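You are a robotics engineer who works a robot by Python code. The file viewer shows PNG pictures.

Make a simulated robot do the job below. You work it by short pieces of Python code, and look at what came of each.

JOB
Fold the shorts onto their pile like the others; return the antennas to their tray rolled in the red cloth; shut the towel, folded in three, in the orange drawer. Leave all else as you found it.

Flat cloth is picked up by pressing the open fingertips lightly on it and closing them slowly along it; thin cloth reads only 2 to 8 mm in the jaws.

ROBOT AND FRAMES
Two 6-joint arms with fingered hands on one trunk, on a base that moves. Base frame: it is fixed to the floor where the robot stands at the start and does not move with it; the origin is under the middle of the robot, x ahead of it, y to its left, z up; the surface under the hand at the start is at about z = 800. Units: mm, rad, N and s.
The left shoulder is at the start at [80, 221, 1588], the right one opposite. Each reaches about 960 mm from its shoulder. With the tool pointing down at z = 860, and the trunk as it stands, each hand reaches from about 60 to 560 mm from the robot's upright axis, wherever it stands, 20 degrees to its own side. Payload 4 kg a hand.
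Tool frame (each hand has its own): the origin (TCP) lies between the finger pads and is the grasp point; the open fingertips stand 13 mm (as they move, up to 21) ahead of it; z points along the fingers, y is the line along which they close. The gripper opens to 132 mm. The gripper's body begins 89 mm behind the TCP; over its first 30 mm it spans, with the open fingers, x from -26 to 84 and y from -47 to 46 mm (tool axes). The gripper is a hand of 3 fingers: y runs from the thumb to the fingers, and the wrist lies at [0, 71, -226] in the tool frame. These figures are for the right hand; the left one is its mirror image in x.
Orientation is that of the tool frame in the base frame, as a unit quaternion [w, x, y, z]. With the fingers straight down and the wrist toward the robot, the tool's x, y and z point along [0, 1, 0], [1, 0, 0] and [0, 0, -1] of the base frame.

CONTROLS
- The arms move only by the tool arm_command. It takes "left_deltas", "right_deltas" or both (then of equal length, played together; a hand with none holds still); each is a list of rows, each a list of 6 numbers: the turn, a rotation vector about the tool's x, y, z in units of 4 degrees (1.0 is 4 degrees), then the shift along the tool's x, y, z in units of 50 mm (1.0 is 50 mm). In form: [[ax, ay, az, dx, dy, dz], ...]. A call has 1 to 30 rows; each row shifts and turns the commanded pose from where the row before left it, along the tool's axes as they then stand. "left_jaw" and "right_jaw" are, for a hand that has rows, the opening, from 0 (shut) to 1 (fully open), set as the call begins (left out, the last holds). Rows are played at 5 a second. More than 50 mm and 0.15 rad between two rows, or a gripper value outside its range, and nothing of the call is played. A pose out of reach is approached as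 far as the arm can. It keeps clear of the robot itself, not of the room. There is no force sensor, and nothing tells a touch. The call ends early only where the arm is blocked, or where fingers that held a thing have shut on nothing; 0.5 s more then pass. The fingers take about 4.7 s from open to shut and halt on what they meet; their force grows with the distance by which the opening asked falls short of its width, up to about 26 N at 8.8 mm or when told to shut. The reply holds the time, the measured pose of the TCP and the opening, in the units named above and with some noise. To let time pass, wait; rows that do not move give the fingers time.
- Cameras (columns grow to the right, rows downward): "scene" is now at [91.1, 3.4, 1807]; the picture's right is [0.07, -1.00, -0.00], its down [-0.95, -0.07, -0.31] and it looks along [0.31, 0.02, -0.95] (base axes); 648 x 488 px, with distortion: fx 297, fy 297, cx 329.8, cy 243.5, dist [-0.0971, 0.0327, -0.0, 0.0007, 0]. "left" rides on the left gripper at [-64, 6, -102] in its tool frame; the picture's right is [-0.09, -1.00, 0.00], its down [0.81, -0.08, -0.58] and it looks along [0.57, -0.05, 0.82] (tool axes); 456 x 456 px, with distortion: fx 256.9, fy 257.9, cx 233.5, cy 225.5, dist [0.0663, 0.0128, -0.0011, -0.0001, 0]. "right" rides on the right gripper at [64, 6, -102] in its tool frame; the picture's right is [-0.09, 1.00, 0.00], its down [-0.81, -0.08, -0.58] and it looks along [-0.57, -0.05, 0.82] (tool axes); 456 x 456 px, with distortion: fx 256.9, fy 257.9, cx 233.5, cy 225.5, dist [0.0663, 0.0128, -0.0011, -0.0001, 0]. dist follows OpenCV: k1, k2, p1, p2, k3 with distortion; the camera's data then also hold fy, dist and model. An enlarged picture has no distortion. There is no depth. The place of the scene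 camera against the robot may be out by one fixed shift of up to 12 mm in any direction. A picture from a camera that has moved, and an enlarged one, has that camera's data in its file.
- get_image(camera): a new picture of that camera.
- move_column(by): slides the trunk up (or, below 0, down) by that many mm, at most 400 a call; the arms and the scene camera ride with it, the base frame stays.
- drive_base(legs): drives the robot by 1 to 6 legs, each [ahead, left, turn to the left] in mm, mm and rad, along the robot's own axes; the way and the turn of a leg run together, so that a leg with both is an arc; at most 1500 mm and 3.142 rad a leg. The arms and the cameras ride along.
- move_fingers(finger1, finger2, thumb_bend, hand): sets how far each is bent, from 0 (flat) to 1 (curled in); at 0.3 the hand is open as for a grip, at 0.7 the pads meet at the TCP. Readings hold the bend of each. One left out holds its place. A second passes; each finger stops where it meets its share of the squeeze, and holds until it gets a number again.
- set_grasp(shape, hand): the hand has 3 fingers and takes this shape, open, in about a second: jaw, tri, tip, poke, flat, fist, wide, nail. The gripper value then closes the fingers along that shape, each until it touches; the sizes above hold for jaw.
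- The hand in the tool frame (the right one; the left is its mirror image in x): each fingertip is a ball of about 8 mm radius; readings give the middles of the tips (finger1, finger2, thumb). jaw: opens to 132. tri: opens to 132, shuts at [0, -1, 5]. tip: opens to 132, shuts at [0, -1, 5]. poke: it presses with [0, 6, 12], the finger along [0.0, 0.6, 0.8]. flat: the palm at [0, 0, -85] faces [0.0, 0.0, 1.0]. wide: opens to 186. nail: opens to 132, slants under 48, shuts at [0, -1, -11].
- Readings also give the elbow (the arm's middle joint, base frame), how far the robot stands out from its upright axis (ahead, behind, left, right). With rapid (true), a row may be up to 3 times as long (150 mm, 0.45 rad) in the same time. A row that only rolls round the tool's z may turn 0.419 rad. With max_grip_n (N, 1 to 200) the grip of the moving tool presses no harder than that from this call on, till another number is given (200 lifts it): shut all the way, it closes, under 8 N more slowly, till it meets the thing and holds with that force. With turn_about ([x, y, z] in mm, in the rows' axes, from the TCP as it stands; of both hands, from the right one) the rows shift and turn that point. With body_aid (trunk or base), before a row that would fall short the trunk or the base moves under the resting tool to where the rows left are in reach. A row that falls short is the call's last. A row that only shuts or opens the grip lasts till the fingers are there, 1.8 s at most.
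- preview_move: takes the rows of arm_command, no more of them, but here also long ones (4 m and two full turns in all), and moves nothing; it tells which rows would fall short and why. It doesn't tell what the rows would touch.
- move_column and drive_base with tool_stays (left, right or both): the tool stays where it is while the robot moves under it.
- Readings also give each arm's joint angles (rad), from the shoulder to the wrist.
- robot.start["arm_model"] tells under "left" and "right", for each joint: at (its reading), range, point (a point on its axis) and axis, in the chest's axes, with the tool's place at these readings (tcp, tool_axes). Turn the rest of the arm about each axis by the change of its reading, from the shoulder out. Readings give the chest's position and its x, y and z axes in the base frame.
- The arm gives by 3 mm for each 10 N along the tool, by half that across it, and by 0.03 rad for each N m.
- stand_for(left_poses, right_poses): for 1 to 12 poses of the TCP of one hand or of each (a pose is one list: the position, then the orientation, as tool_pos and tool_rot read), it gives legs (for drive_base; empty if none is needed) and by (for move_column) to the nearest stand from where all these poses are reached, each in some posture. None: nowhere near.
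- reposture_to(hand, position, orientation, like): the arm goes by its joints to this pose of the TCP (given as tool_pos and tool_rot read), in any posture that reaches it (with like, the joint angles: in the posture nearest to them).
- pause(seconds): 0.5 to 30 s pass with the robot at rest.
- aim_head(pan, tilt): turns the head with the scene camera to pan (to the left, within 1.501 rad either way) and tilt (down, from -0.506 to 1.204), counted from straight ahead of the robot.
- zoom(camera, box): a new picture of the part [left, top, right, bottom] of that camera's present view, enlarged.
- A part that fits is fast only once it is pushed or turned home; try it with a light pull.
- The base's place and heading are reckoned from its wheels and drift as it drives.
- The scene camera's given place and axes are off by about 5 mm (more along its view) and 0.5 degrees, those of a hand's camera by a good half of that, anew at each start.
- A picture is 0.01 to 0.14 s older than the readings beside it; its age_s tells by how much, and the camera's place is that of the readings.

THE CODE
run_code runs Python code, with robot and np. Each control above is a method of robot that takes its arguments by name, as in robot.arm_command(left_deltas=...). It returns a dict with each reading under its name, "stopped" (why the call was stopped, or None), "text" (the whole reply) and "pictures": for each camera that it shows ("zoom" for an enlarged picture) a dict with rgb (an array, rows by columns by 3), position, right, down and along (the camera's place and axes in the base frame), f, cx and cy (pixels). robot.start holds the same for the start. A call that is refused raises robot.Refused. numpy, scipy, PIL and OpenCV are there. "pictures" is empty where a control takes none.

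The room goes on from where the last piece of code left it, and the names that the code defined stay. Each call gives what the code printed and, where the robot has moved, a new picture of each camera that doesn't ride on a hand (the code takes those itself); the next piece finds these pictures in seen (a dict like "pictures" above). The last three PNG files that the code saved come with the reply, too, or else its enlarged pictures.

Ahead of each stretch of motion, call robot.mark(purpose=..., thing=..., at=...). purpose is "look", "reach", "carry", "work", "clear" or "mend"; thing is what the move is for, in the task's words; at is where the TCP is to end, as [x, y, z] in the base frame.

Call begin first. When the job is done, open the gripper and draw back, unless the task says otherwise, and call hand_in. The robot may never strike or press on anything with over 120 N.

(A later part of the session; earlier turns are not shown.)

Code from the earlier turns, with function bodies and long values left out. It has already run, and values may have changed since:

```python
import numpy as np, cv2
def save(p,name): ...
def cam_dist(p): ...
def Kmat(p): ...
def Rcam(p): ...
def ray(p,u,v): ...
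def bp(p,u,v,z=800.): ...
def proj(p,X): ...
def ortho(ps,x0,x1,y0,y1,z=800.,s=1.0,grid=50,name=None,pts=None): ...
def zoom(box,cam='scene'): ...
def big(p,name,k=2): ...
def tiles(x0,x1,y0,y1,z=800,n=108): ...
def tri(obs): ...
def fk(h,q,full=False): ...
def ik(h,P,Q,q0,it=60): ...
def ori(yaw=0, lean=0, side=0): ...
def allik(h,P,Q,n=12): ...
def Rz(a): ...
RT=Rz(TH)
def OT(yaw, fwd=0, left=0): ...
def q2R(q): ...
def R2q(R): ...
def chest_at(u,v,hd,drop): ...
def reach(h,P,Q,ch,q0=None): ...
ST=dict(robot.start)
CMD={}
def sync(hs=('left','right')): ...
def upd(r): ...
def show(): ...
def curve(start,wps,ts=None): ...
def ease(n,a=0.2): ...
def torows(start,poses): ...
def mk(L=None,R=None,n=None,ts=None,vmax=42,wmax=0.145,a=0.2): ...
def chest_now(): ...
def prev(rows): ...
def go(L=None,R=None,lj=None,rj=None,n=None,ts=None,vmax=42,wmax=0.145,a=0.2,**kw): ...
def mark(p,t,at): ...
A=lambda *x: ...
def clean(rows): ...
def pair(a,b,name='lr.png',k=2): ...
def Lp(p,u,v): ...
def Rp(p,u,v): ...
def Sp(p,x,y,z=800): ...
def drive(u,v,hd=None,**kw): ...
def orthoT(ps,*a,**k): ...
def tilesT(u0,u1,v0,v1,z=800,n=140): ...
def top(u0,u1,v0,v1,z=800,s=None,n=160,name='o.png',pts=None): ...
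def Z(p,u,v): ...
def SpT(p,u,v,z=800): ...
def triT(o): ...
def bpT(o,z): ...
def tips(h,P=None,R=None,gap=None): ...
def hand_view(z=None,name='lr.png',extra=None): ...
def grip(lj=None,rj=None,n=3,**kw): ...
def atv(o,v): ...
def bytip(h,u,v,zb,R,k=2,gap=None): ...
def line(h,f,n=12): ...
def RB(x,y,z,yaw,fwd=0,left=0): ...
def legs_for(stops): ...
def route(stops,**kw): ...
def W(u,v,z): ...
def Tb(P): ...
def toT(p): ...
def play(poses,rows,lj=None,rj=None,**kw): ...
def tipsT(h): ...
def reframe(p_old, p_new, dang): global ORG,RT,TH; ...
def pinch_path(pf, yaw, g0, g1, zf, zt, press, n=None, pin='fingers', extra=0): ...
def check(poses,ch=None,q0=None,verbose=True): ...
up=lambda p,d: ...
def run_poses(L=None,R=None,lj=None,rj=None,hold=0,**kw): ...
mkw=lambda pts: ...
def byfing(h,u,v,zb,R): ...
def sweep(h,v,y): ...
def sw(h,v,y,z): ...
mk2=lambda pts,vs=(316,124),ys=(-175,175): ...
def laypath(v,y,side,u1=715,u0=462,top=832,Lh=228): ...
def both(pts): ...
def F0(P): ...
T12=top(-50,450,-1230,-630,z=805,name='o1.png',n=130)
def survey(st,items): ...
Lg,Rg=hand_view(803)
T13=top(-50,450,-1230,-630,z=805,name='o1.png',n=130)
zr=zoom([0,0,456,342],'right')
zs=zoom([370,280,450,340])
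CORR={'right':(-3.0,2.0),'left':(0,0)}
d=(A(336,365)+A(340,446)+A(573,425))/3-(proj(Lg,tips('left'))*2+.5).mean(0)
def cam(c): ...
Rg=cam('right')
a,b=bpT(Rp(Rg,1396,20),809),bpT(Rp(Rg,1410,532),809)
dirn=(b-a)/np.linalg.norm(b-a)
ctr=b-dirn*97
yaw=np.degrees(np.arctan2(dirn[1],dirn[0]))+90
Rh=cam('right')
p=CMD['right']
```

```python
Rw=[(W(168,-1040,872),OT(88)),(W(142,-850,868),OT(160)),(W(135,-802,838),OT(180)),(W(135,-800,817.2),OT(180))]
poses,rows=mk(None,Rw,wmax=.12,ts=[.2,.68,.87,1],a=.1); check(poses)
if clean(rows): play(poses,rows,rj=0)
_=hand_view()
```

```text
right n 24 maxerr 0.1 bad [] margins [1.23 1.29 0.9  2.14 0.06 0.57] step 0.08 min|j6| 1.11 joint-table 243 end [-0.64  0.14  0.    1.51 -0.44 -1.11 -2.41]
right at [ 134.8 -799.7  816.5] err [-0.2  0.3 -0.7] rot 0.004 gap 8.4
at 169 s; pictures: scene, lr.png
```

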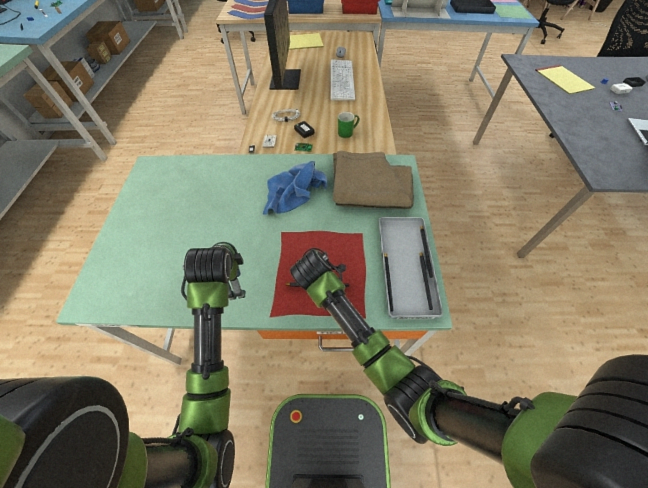

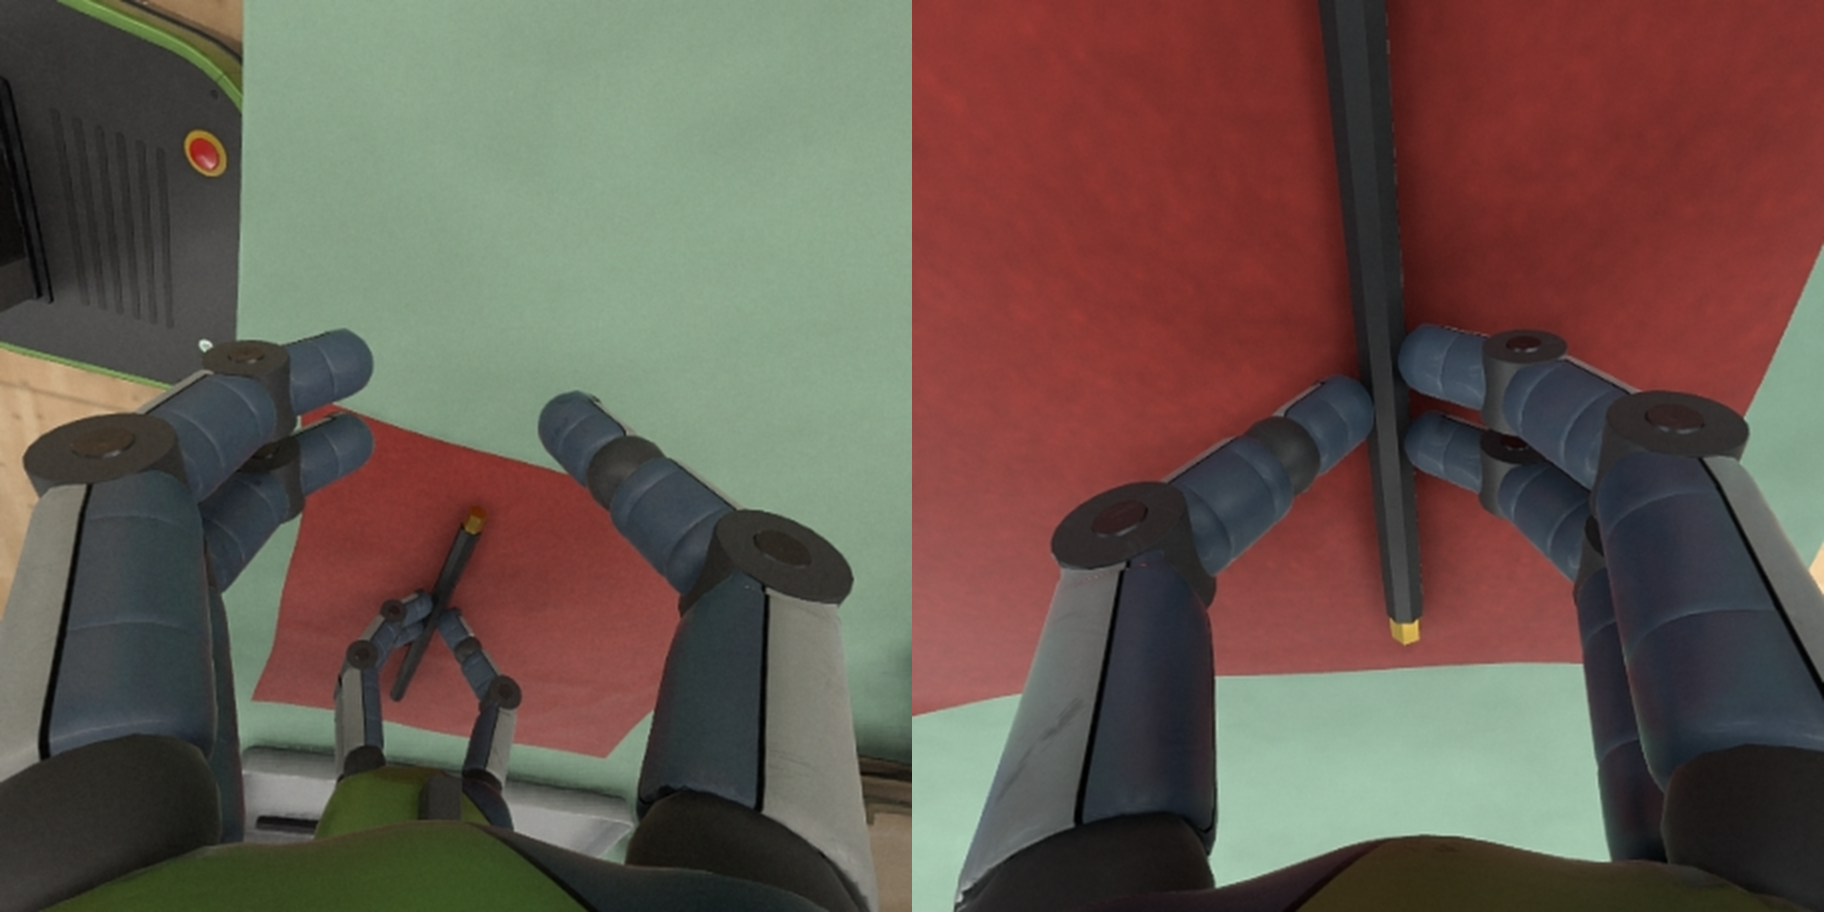

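```python
Li=cam('left')
for nm,uv in dict(tip=(448,618),j2=(467,647),j1=(506,692),ftip=(420,603),fj2=(394,608),fj1=(361,652)).items(): print(nm,atv(Lp(Li,*uv),-800 if nm[0]!='f' else -788)-A(134.8,-800,816.5))
print('rim FR',triT([Rp(Rg,1388,706),Rp(Rh,1390,832)]))
T14=top(0,420,-1220,-980,z=811,name='o1.png',n=108,s=3)
zt=zoom([370,205,470,330]); big(zt,'z.png')
```

```text
tip [  9.4   0.  -10.3]
j2 [22.3  0.   7.9]
j1 [46.3  0.  32.2]
ftip [-12.  12.  -8.]
fj2 [-27.7  12.   -0.8]
fj1 [-42.1  12.   31.1]
rim FR (array([  379. , -1166.2,   822.4]), [1.1, 1.1])
at 169 s; pictures: o1.png, z.png
```

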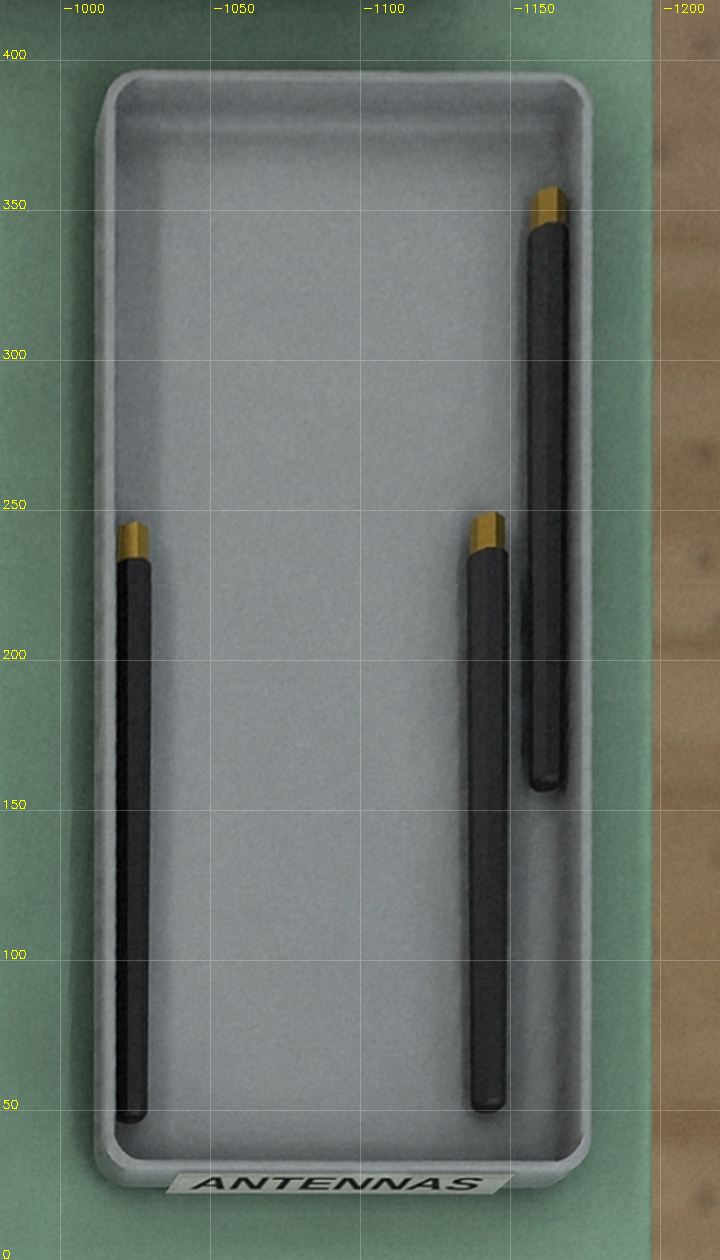

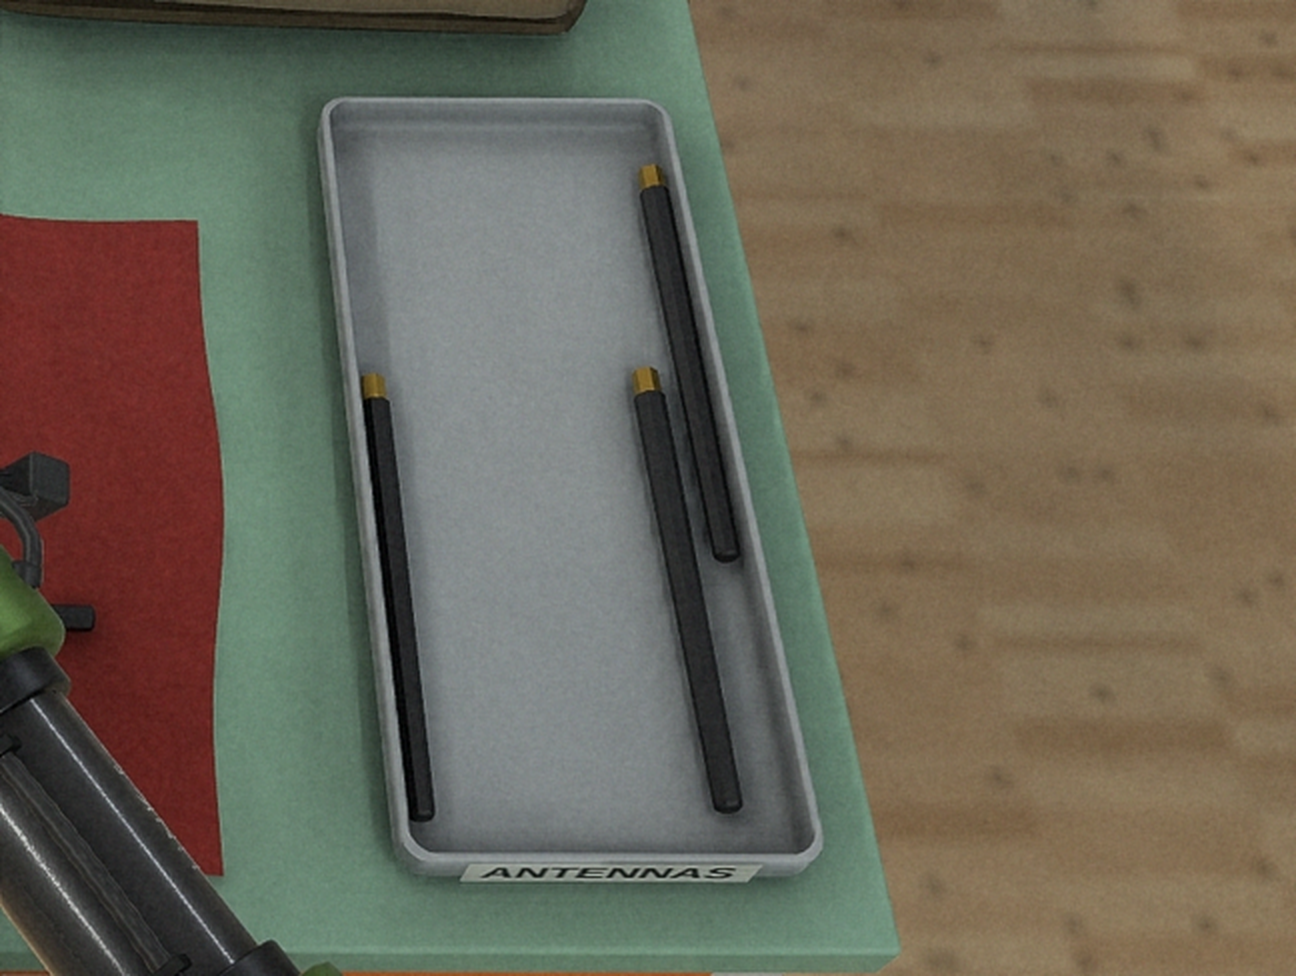

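```python
def tipoff(k,g): return A(0,g/2+8,5) if k=='f' else A(0,-g/2-9,4)
def at_tip(k,g,u,v,z,R): return (W(u,v,z)-R@tipoff(k,g),R)
mark('reach','antennas',W(142,-1125,818))
p=CMD['right']; R90=OT(90)
pre=[up(p,.5),up(p,1),up(p,2)]
sv=CMD['right']; CMD['right']=pre[-1]
poses,rows=mk(None,[up(p,25),(W(138,-880,868),OT(155)),(W(141,-1085,862),OT(97)),at_tip('t',40,141,-1154,842,R90)],a=.1,ts=[.12,.36,.84,1]); CMD['right']=sv
pp=pre+poses['right']; check({'right':pp})
run_poses(None,pp,rj=40)
Lj,Rj=hand_view(817); T15=top(0,350,-1000,-620,z=807,name='o1.png',n=108,s=3)
```

```text
right n 19 maxerr 0.1 bad [] margins [1.23 1.22 0.82 2.15 0.28 0.56] step 0.08 min|j6| 1.11 joint-table 243 end [-0.01  0.12  0.    1.63 -0.71 -1.71 -1.67]
right at [  140.7 -1125.1   846. ] err [-0.3 -0.1  0. ] rot 0.006 gap 40.6
at 175 s; pictures: scene, lr.png, o1.png
```

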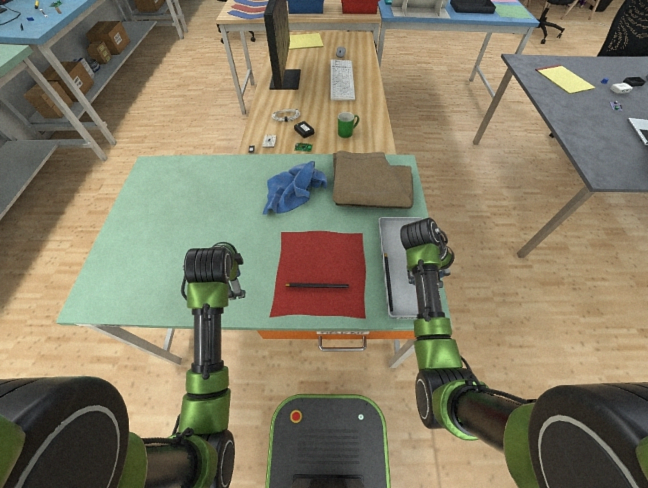

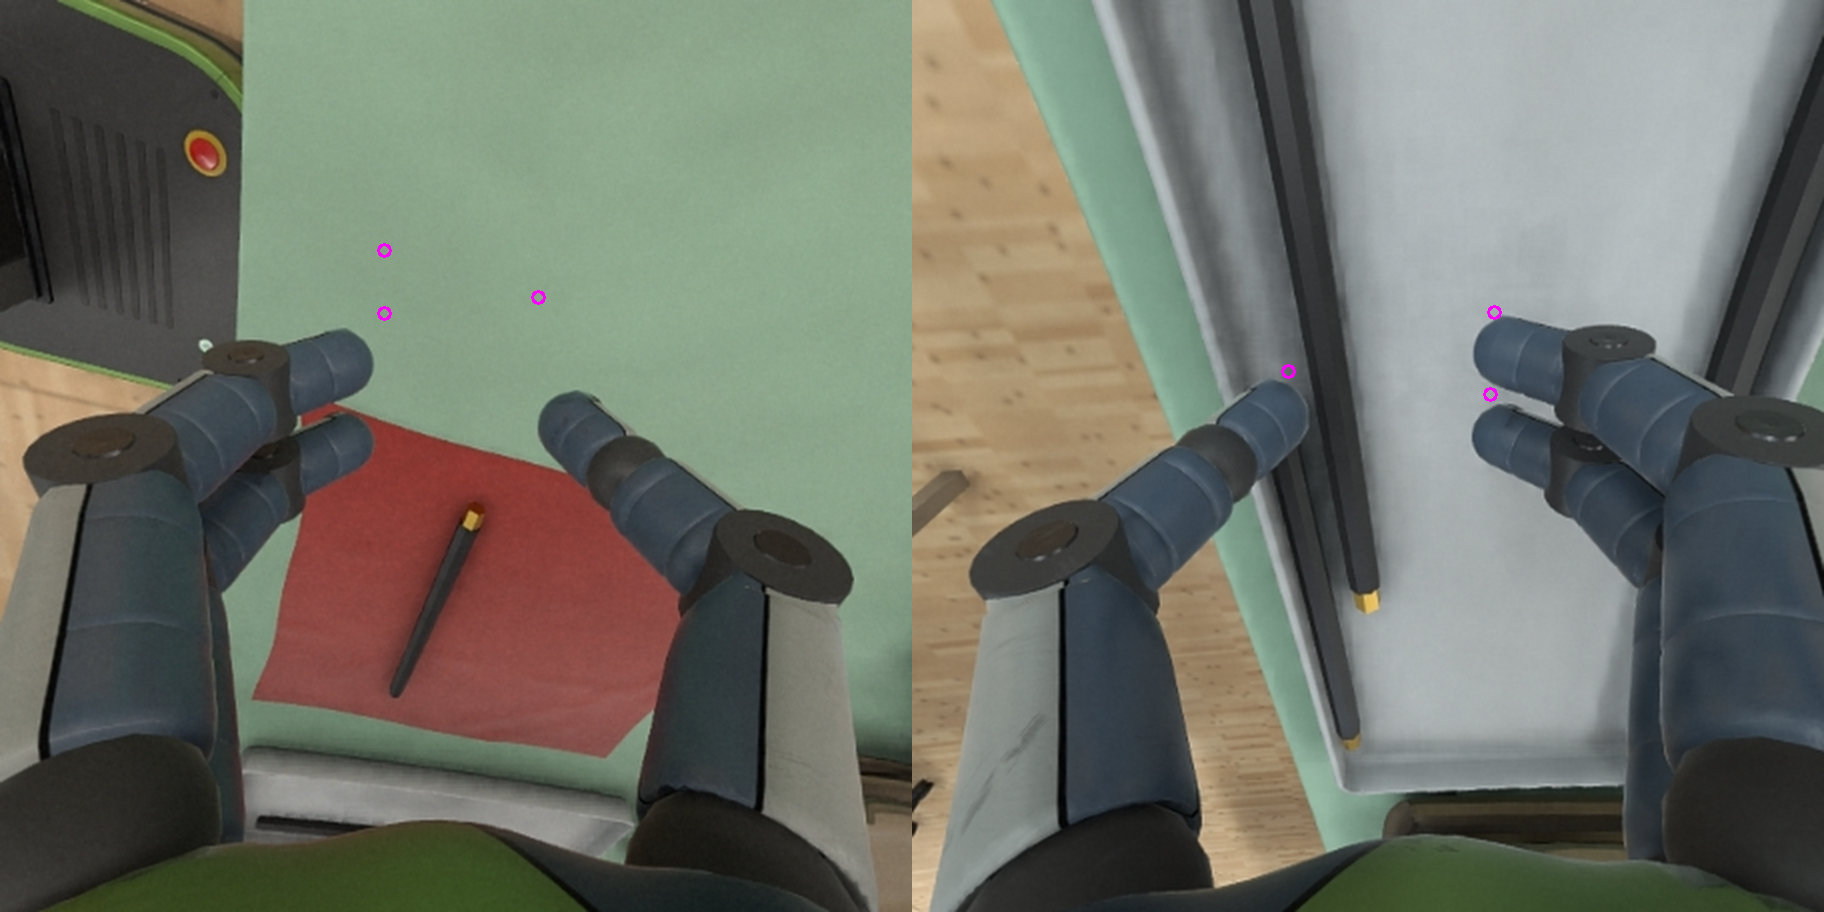

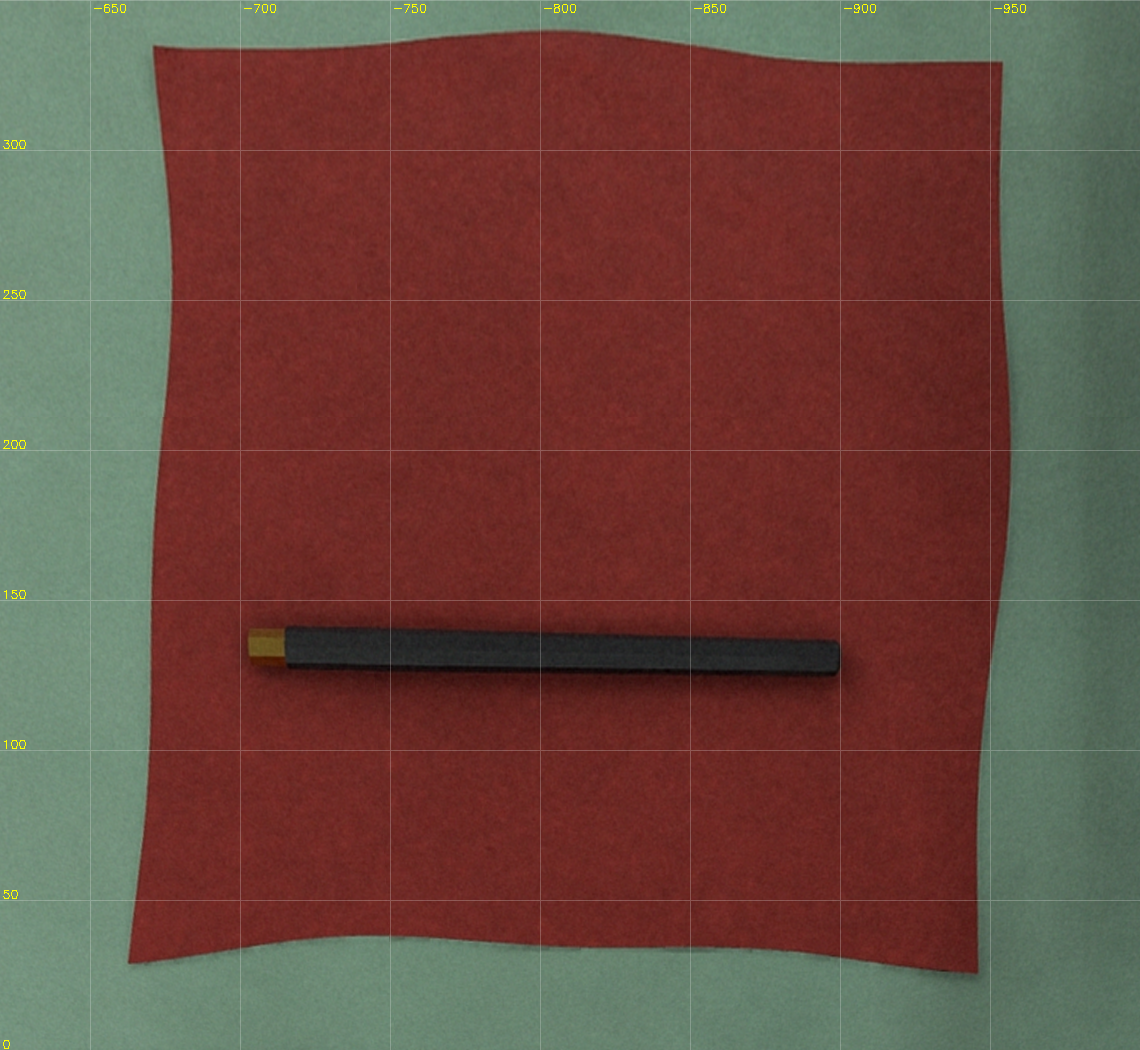

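```python
print('A3',bpT(Rp(Rj,1326,370),811),'rim in',bpT(Rp(Rj,1236,370),822),tipsT('right'))
T=lambda u,v,z,g=40: at_tip('t',g,u,v,z,R90)
pp=[T(143,-1154,z) for z in(836,828,823,820.3)]+[T(143,v,820) for v in(-1151,-1146,-1141,-1136,-1133)]
run_poses(None,pp); print(tipsT('right'))
Lk,Rk=hand_view(805)
```

```text
A3 [  143.9 -1144.4   811. ] rim in [  136.5 -1166.9   822. ] [[  129.  -1096.7   840.8]
 [  153.3 -1096.9   840.9]
 [  140.5 -1154.    842.1]]
right at [  143.  -1104.5   824. ] err [ 0.  -0.5  0. ] rot 0.006 gap 40.6
[[  131.3 -1076.1   818.7]
 [  155.6 -1076.3   818.8]
 [  142.8 -1133.4   820.2]]
at 177 s; pictures: scene, lr.png
```

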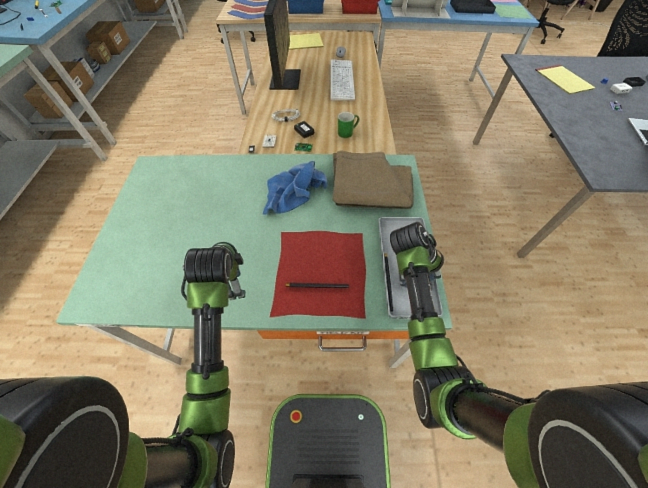

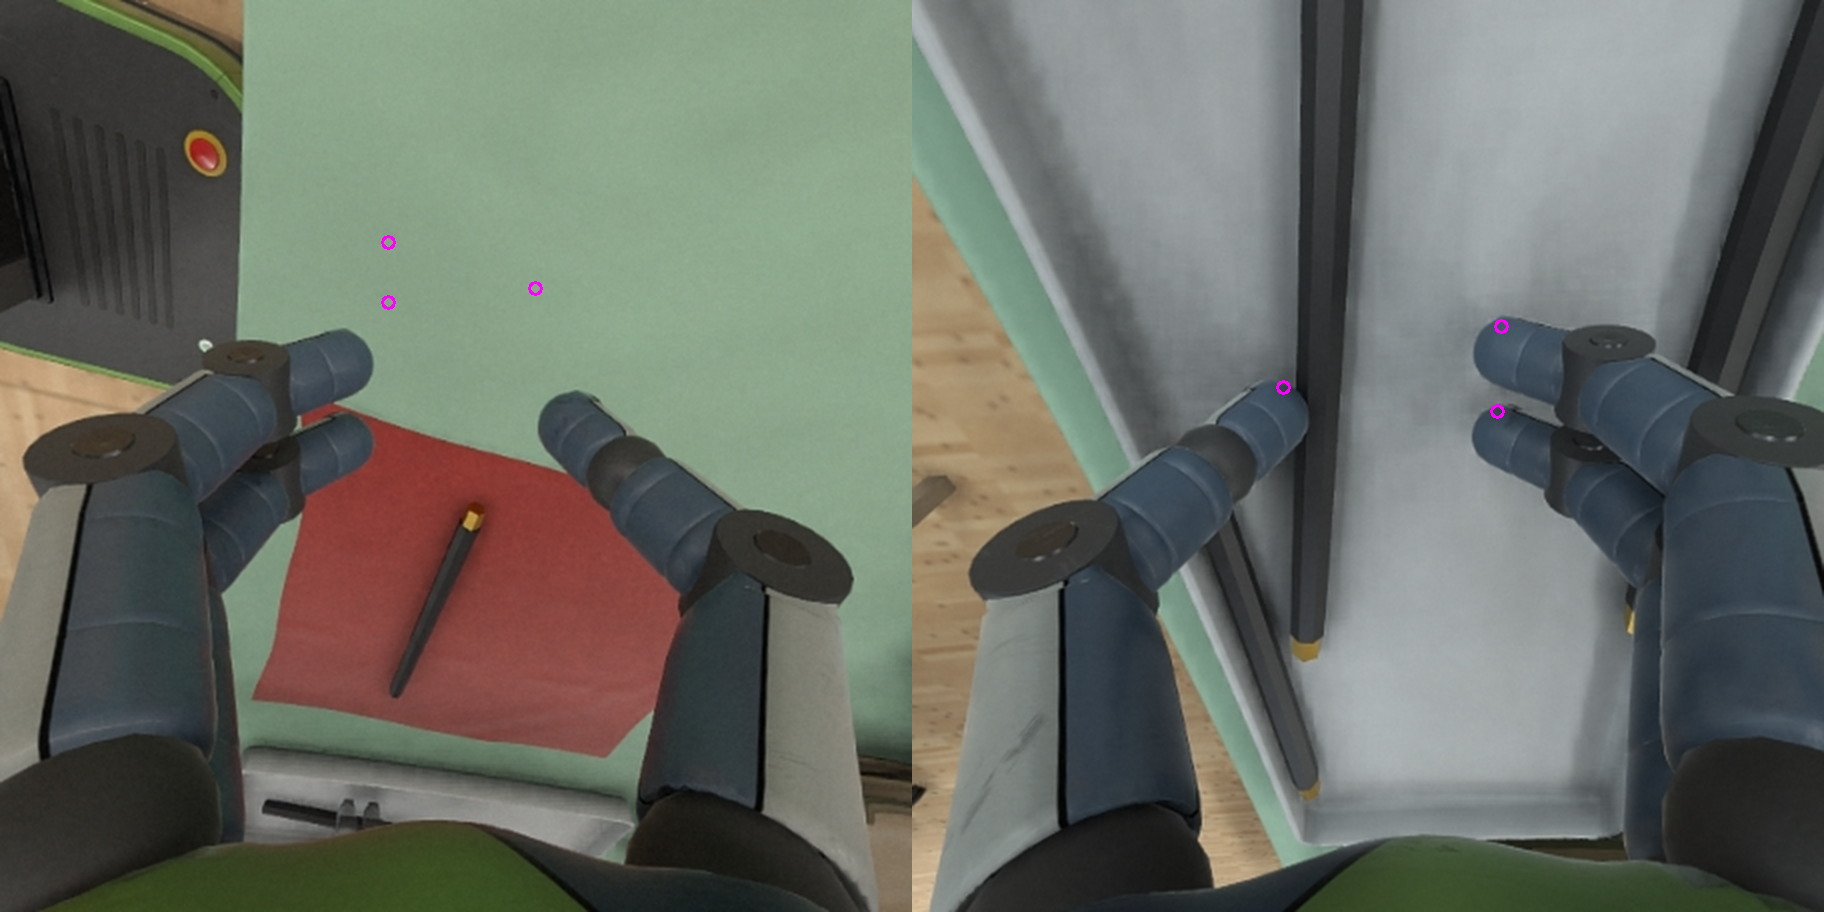

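```python
def rod(p,pa,ptip,z=811,off=97):
    a,b=bpT(Rp(p,*pa),z),bpT(Rp(p,*ptip),z+1); d=(b-a); d[2]=0; d/=np.linalg.norm(d)
    return b-d*off,np.degrees(np.arctan2(d[1],d[0]))+90
ctr,yaw=rod(Rk,(1332,10),(1306,658),off=98); print(ctr,yaw)
def pick(ctr,yaw,g,n=6):
    Pn=Tb(CMD['right'][0])
    go(None,[(W(ctr[0],ctr[1],max(823.5,min(Pn[2],830))),OT(yaw)),(W(ctr[0],ctr[1],817.3),OT(yaw))],rj=g,n=n,ts=[.65,1])
    print(tipsT('right').round(0).tolist())
def closelift():
    p=CMD['right']; run_poses(None,[up(p,.3)]*4,rj=0,max_grip_n=10)
    run_poses(None,[up(p,d) for d in(4,11,20,30)],rj=0)
pick(ctr,yaw,27)
_=hand_view(name='lr0.png')
mark('carry','antennas',W(107,-806,817)); closelift(); Ll,Rl=hand_view()
```

```text
[  155.9732539  -1126.03308828   812.        ] 78.48278427374284
right at [  155.9 -1126.6   818.7] err [-0.1 -0.6  1.4] rot 0.005 gap 26.9
[[148.0, -1103.0, 813.0], [173.0, -1108.0, 814.0], [152.0, -1149.0, 815.0]]
right at [  156.  -1126.4   817.8] err [ 0.1 -0.4  0.2] rot 0.003 gap 10.1
right at [  155.4 -1126.1   847.2] err [-0.6 -0.1 -0.1] rot 0.003 gap 10.1
at 181 s; pictures: scene, lr0.png, lr.png
```

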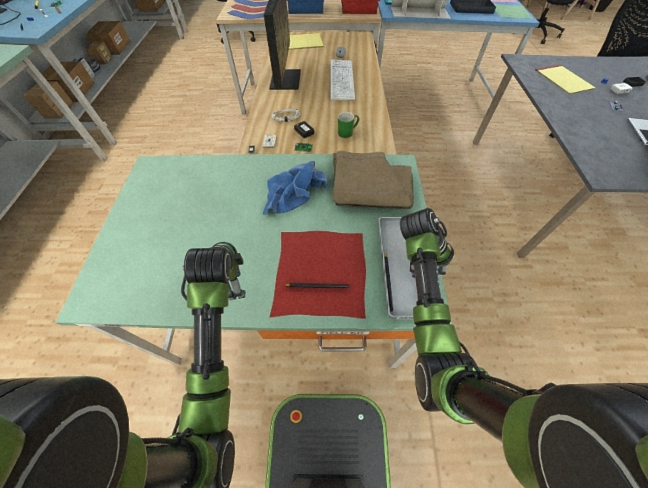

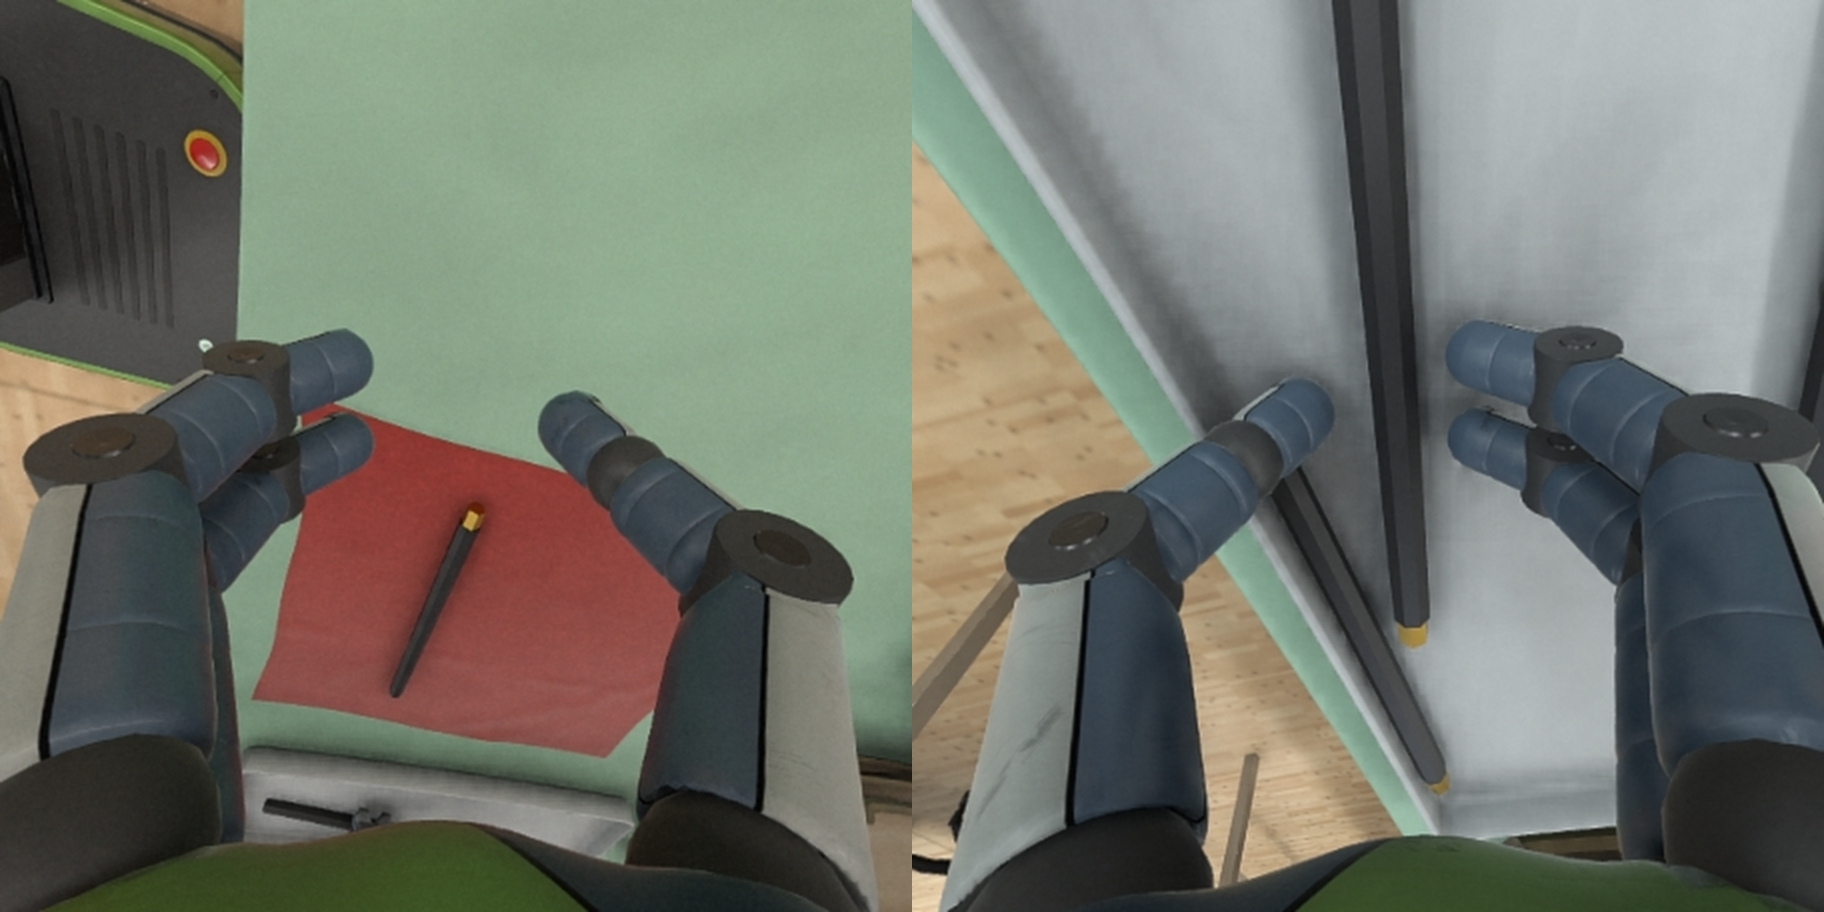

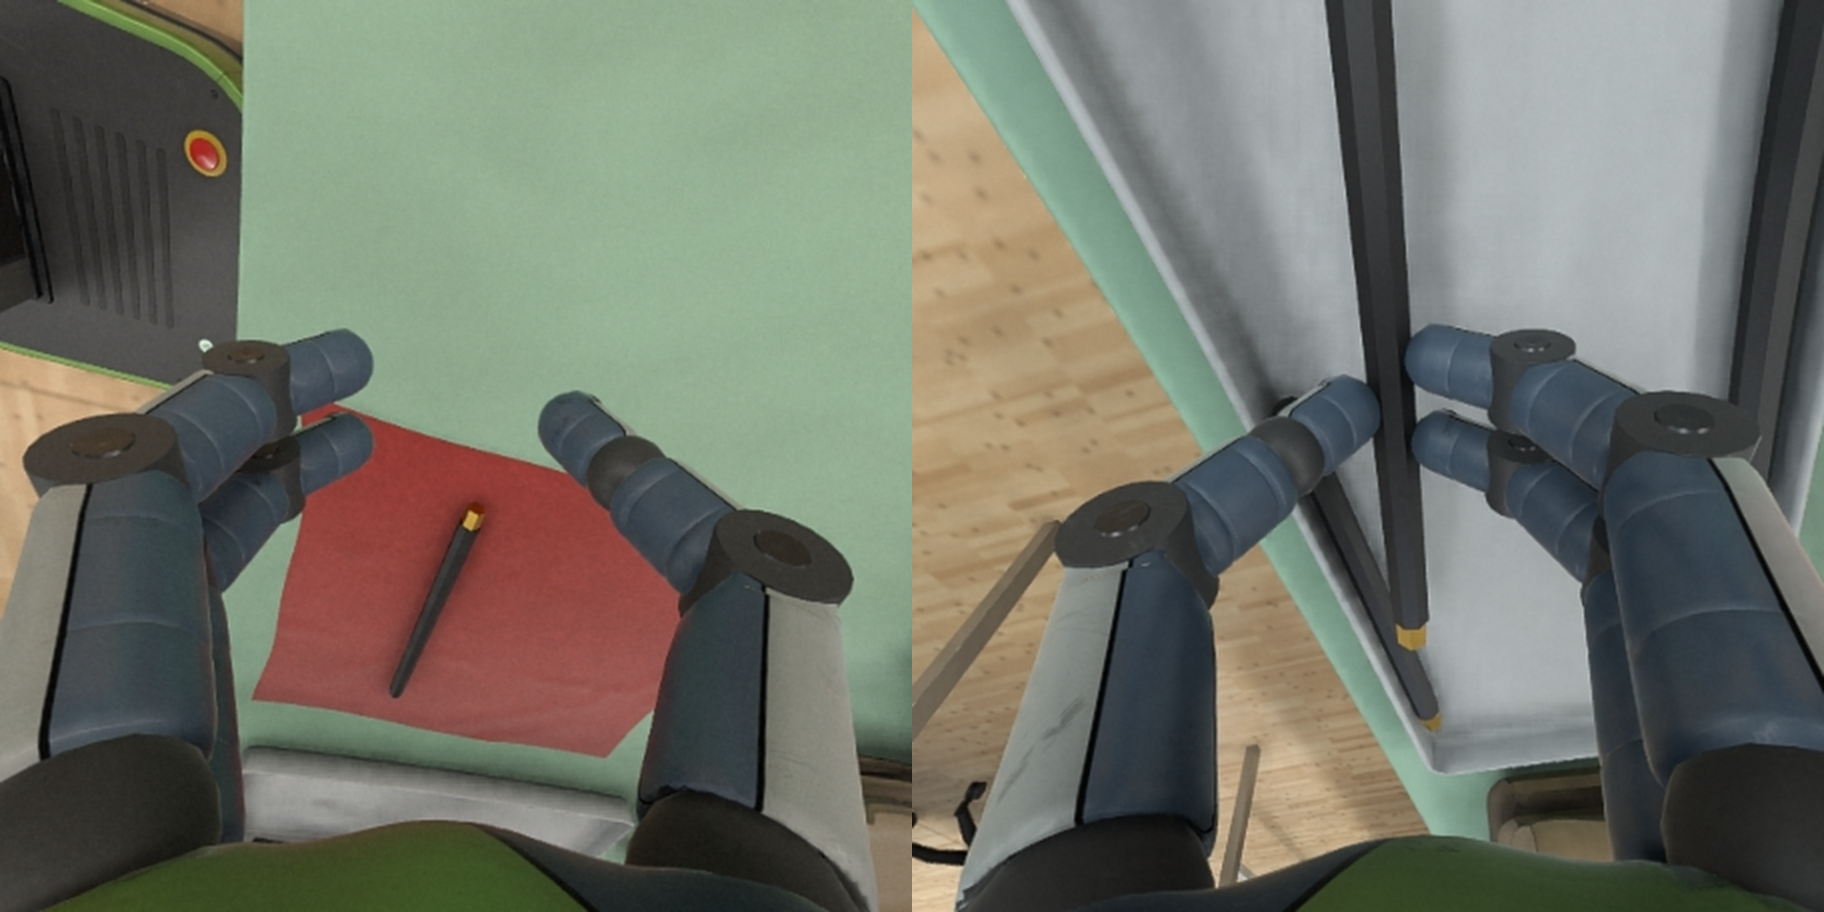

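```python
def place(uc,v=-804,yaw=179):
    Rf=OT(yaw,26); t=np.array(ST['right_fingertips']); y=(t[:2,1].mean()+t[2,1])/2
    Pf=W(uc,v,818.2)-Rf@A(0,y,6.5); P0=Tb(CMD['right'][0]); f=Tb(Pf)
    y0=np.degrees(np.arctan2(*(RT.T@CMD['right'][1][:,1])[1::-1]))
    Rw=[(W(P0[0]-6,P0[1]+40,870),OT(y0+15,3)),(W(f[0]+3,v-50,868),OT(160,20)),(W(f[0]-2,v-2,842),Rf),(Pf,Rf)]
    poses,rows=mk(None,Rw,wmax=.125,ts=[.18,.68,.87,1],a=.1); check(poses)
    if not clean(rows): return
    play(poses,rows,rj=0)
    p=CMD['right']; run_poses(None,[up(p,.3),up(p,.6),up(p,1.2)],rj=20)
place(119.5)
Lm,Rm=hand_view()
```

```text
right n 21 maxerr 0.1 bad [] margins [1.04 1.07 0.74 1.82 0.19 1.06] step 0.08 min|j6| 0.90 joint-table 201 end [-0.82 -0.07  0.    1.62 -1.04 -0.9  -1.89]
right at [ 117.3 -803.6  823.7] err [-0.1  0.4 -0.7] rot 0.006 gap 9.8
right at [ 116.9 -804.7  824.4] err [-0.5 -0.7 -1.2] rot 0.008 gap 20.4
at 188 s; pictures: scene, lr.png
```

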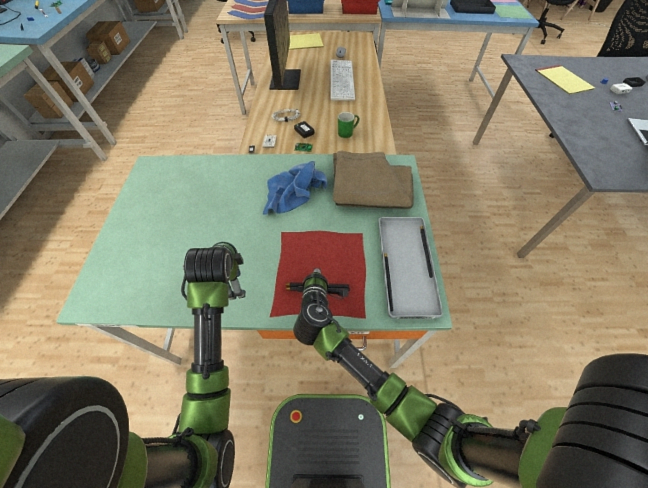

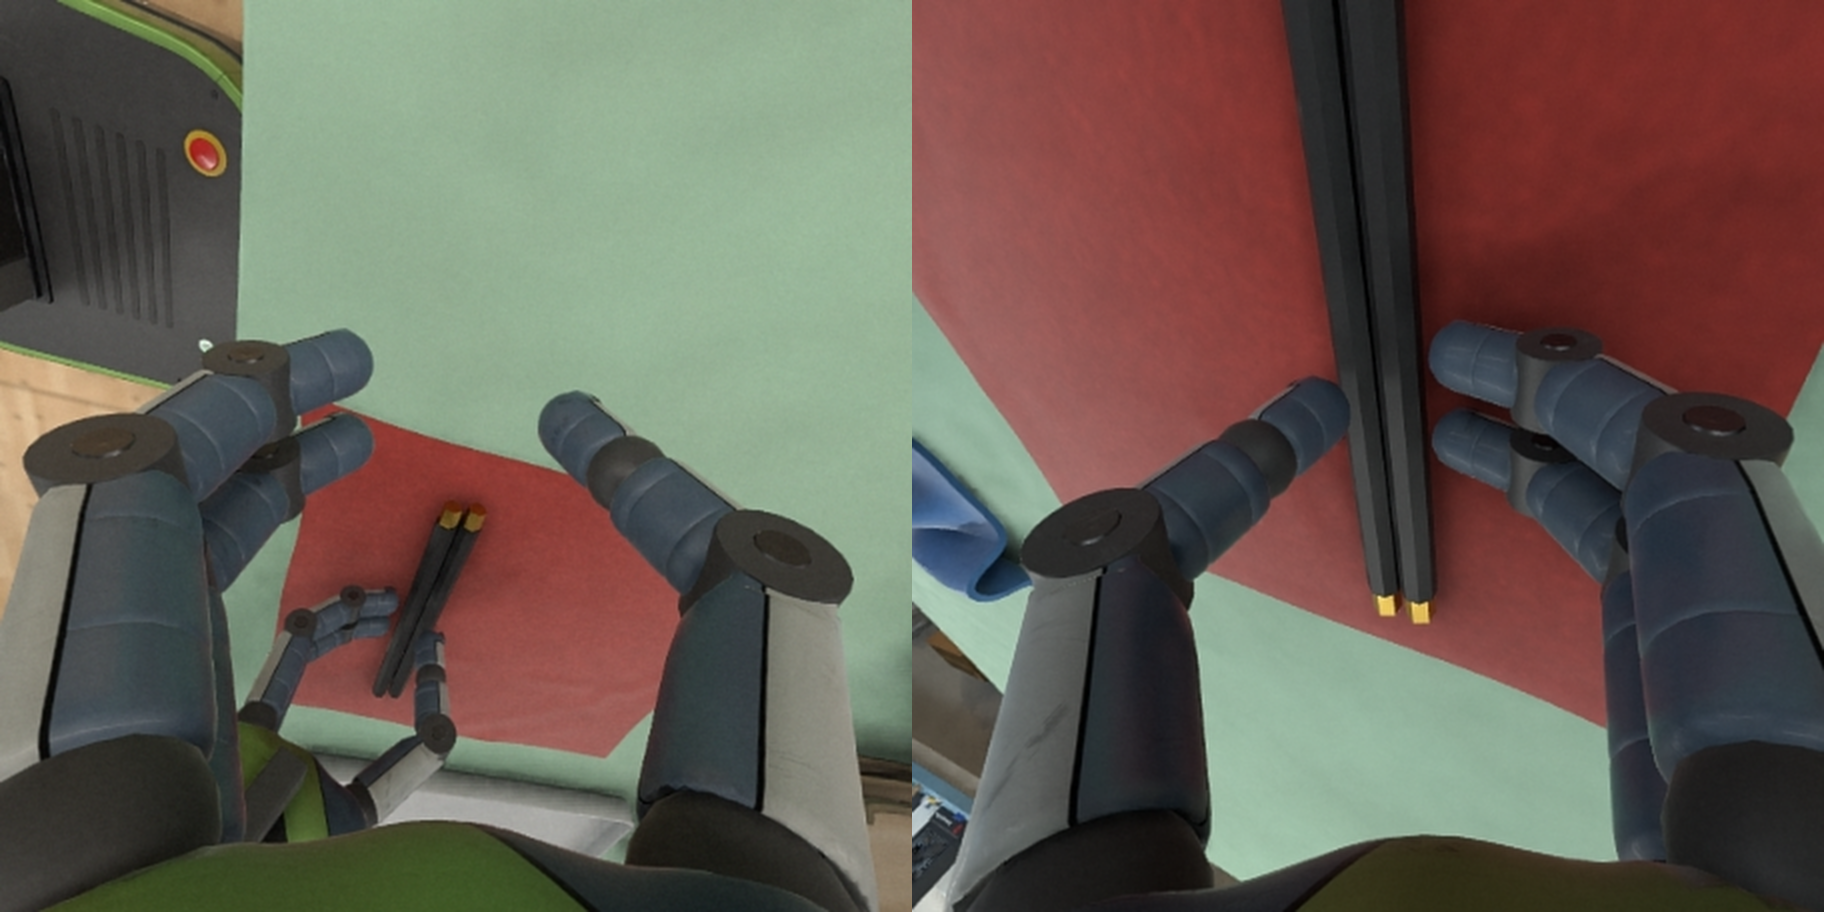

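```python
show()
```

```text
left T [  90.  -590.9  914.4] y [-0.98 -0.21 -0.  ] z [ 0.   -0.01 -1.  ] gap 41.2 q [ 0.05 -0.17  0.    2.14 -0.1  -1.28 -2.99] tips [[-11.2, 29.0, 5.0], [12.5, 29.2, 5.7], [0.7, -30.7, 3.6]]
right T [ 116.9 -804.7  824.4] y [-0.9   0.02 -0.43] z [ 0.43  0.   -0.9 ] gap 20.4 q [-0.83 -0.08  0.    1.63 -1.03 -0.91 -1.9 ] tips [[11.7, 18.6, 5.2], [-11.8, 18.4, 4.7], [0.5, -19.0, 3.7]]
base T [-363. -840.] hd -0.1 chest z 1417.0 t 188.1 stopped None
at 188 s; pictures: none, as the robot has not moved
```

```python
t=top(0,450,-1220,-620,z=811,name='o.png')
big(cam('scene'),'s.png')
ps=hand_view()
```

```text
at 188 s; pictures: o.png, s.png, lr.png
```

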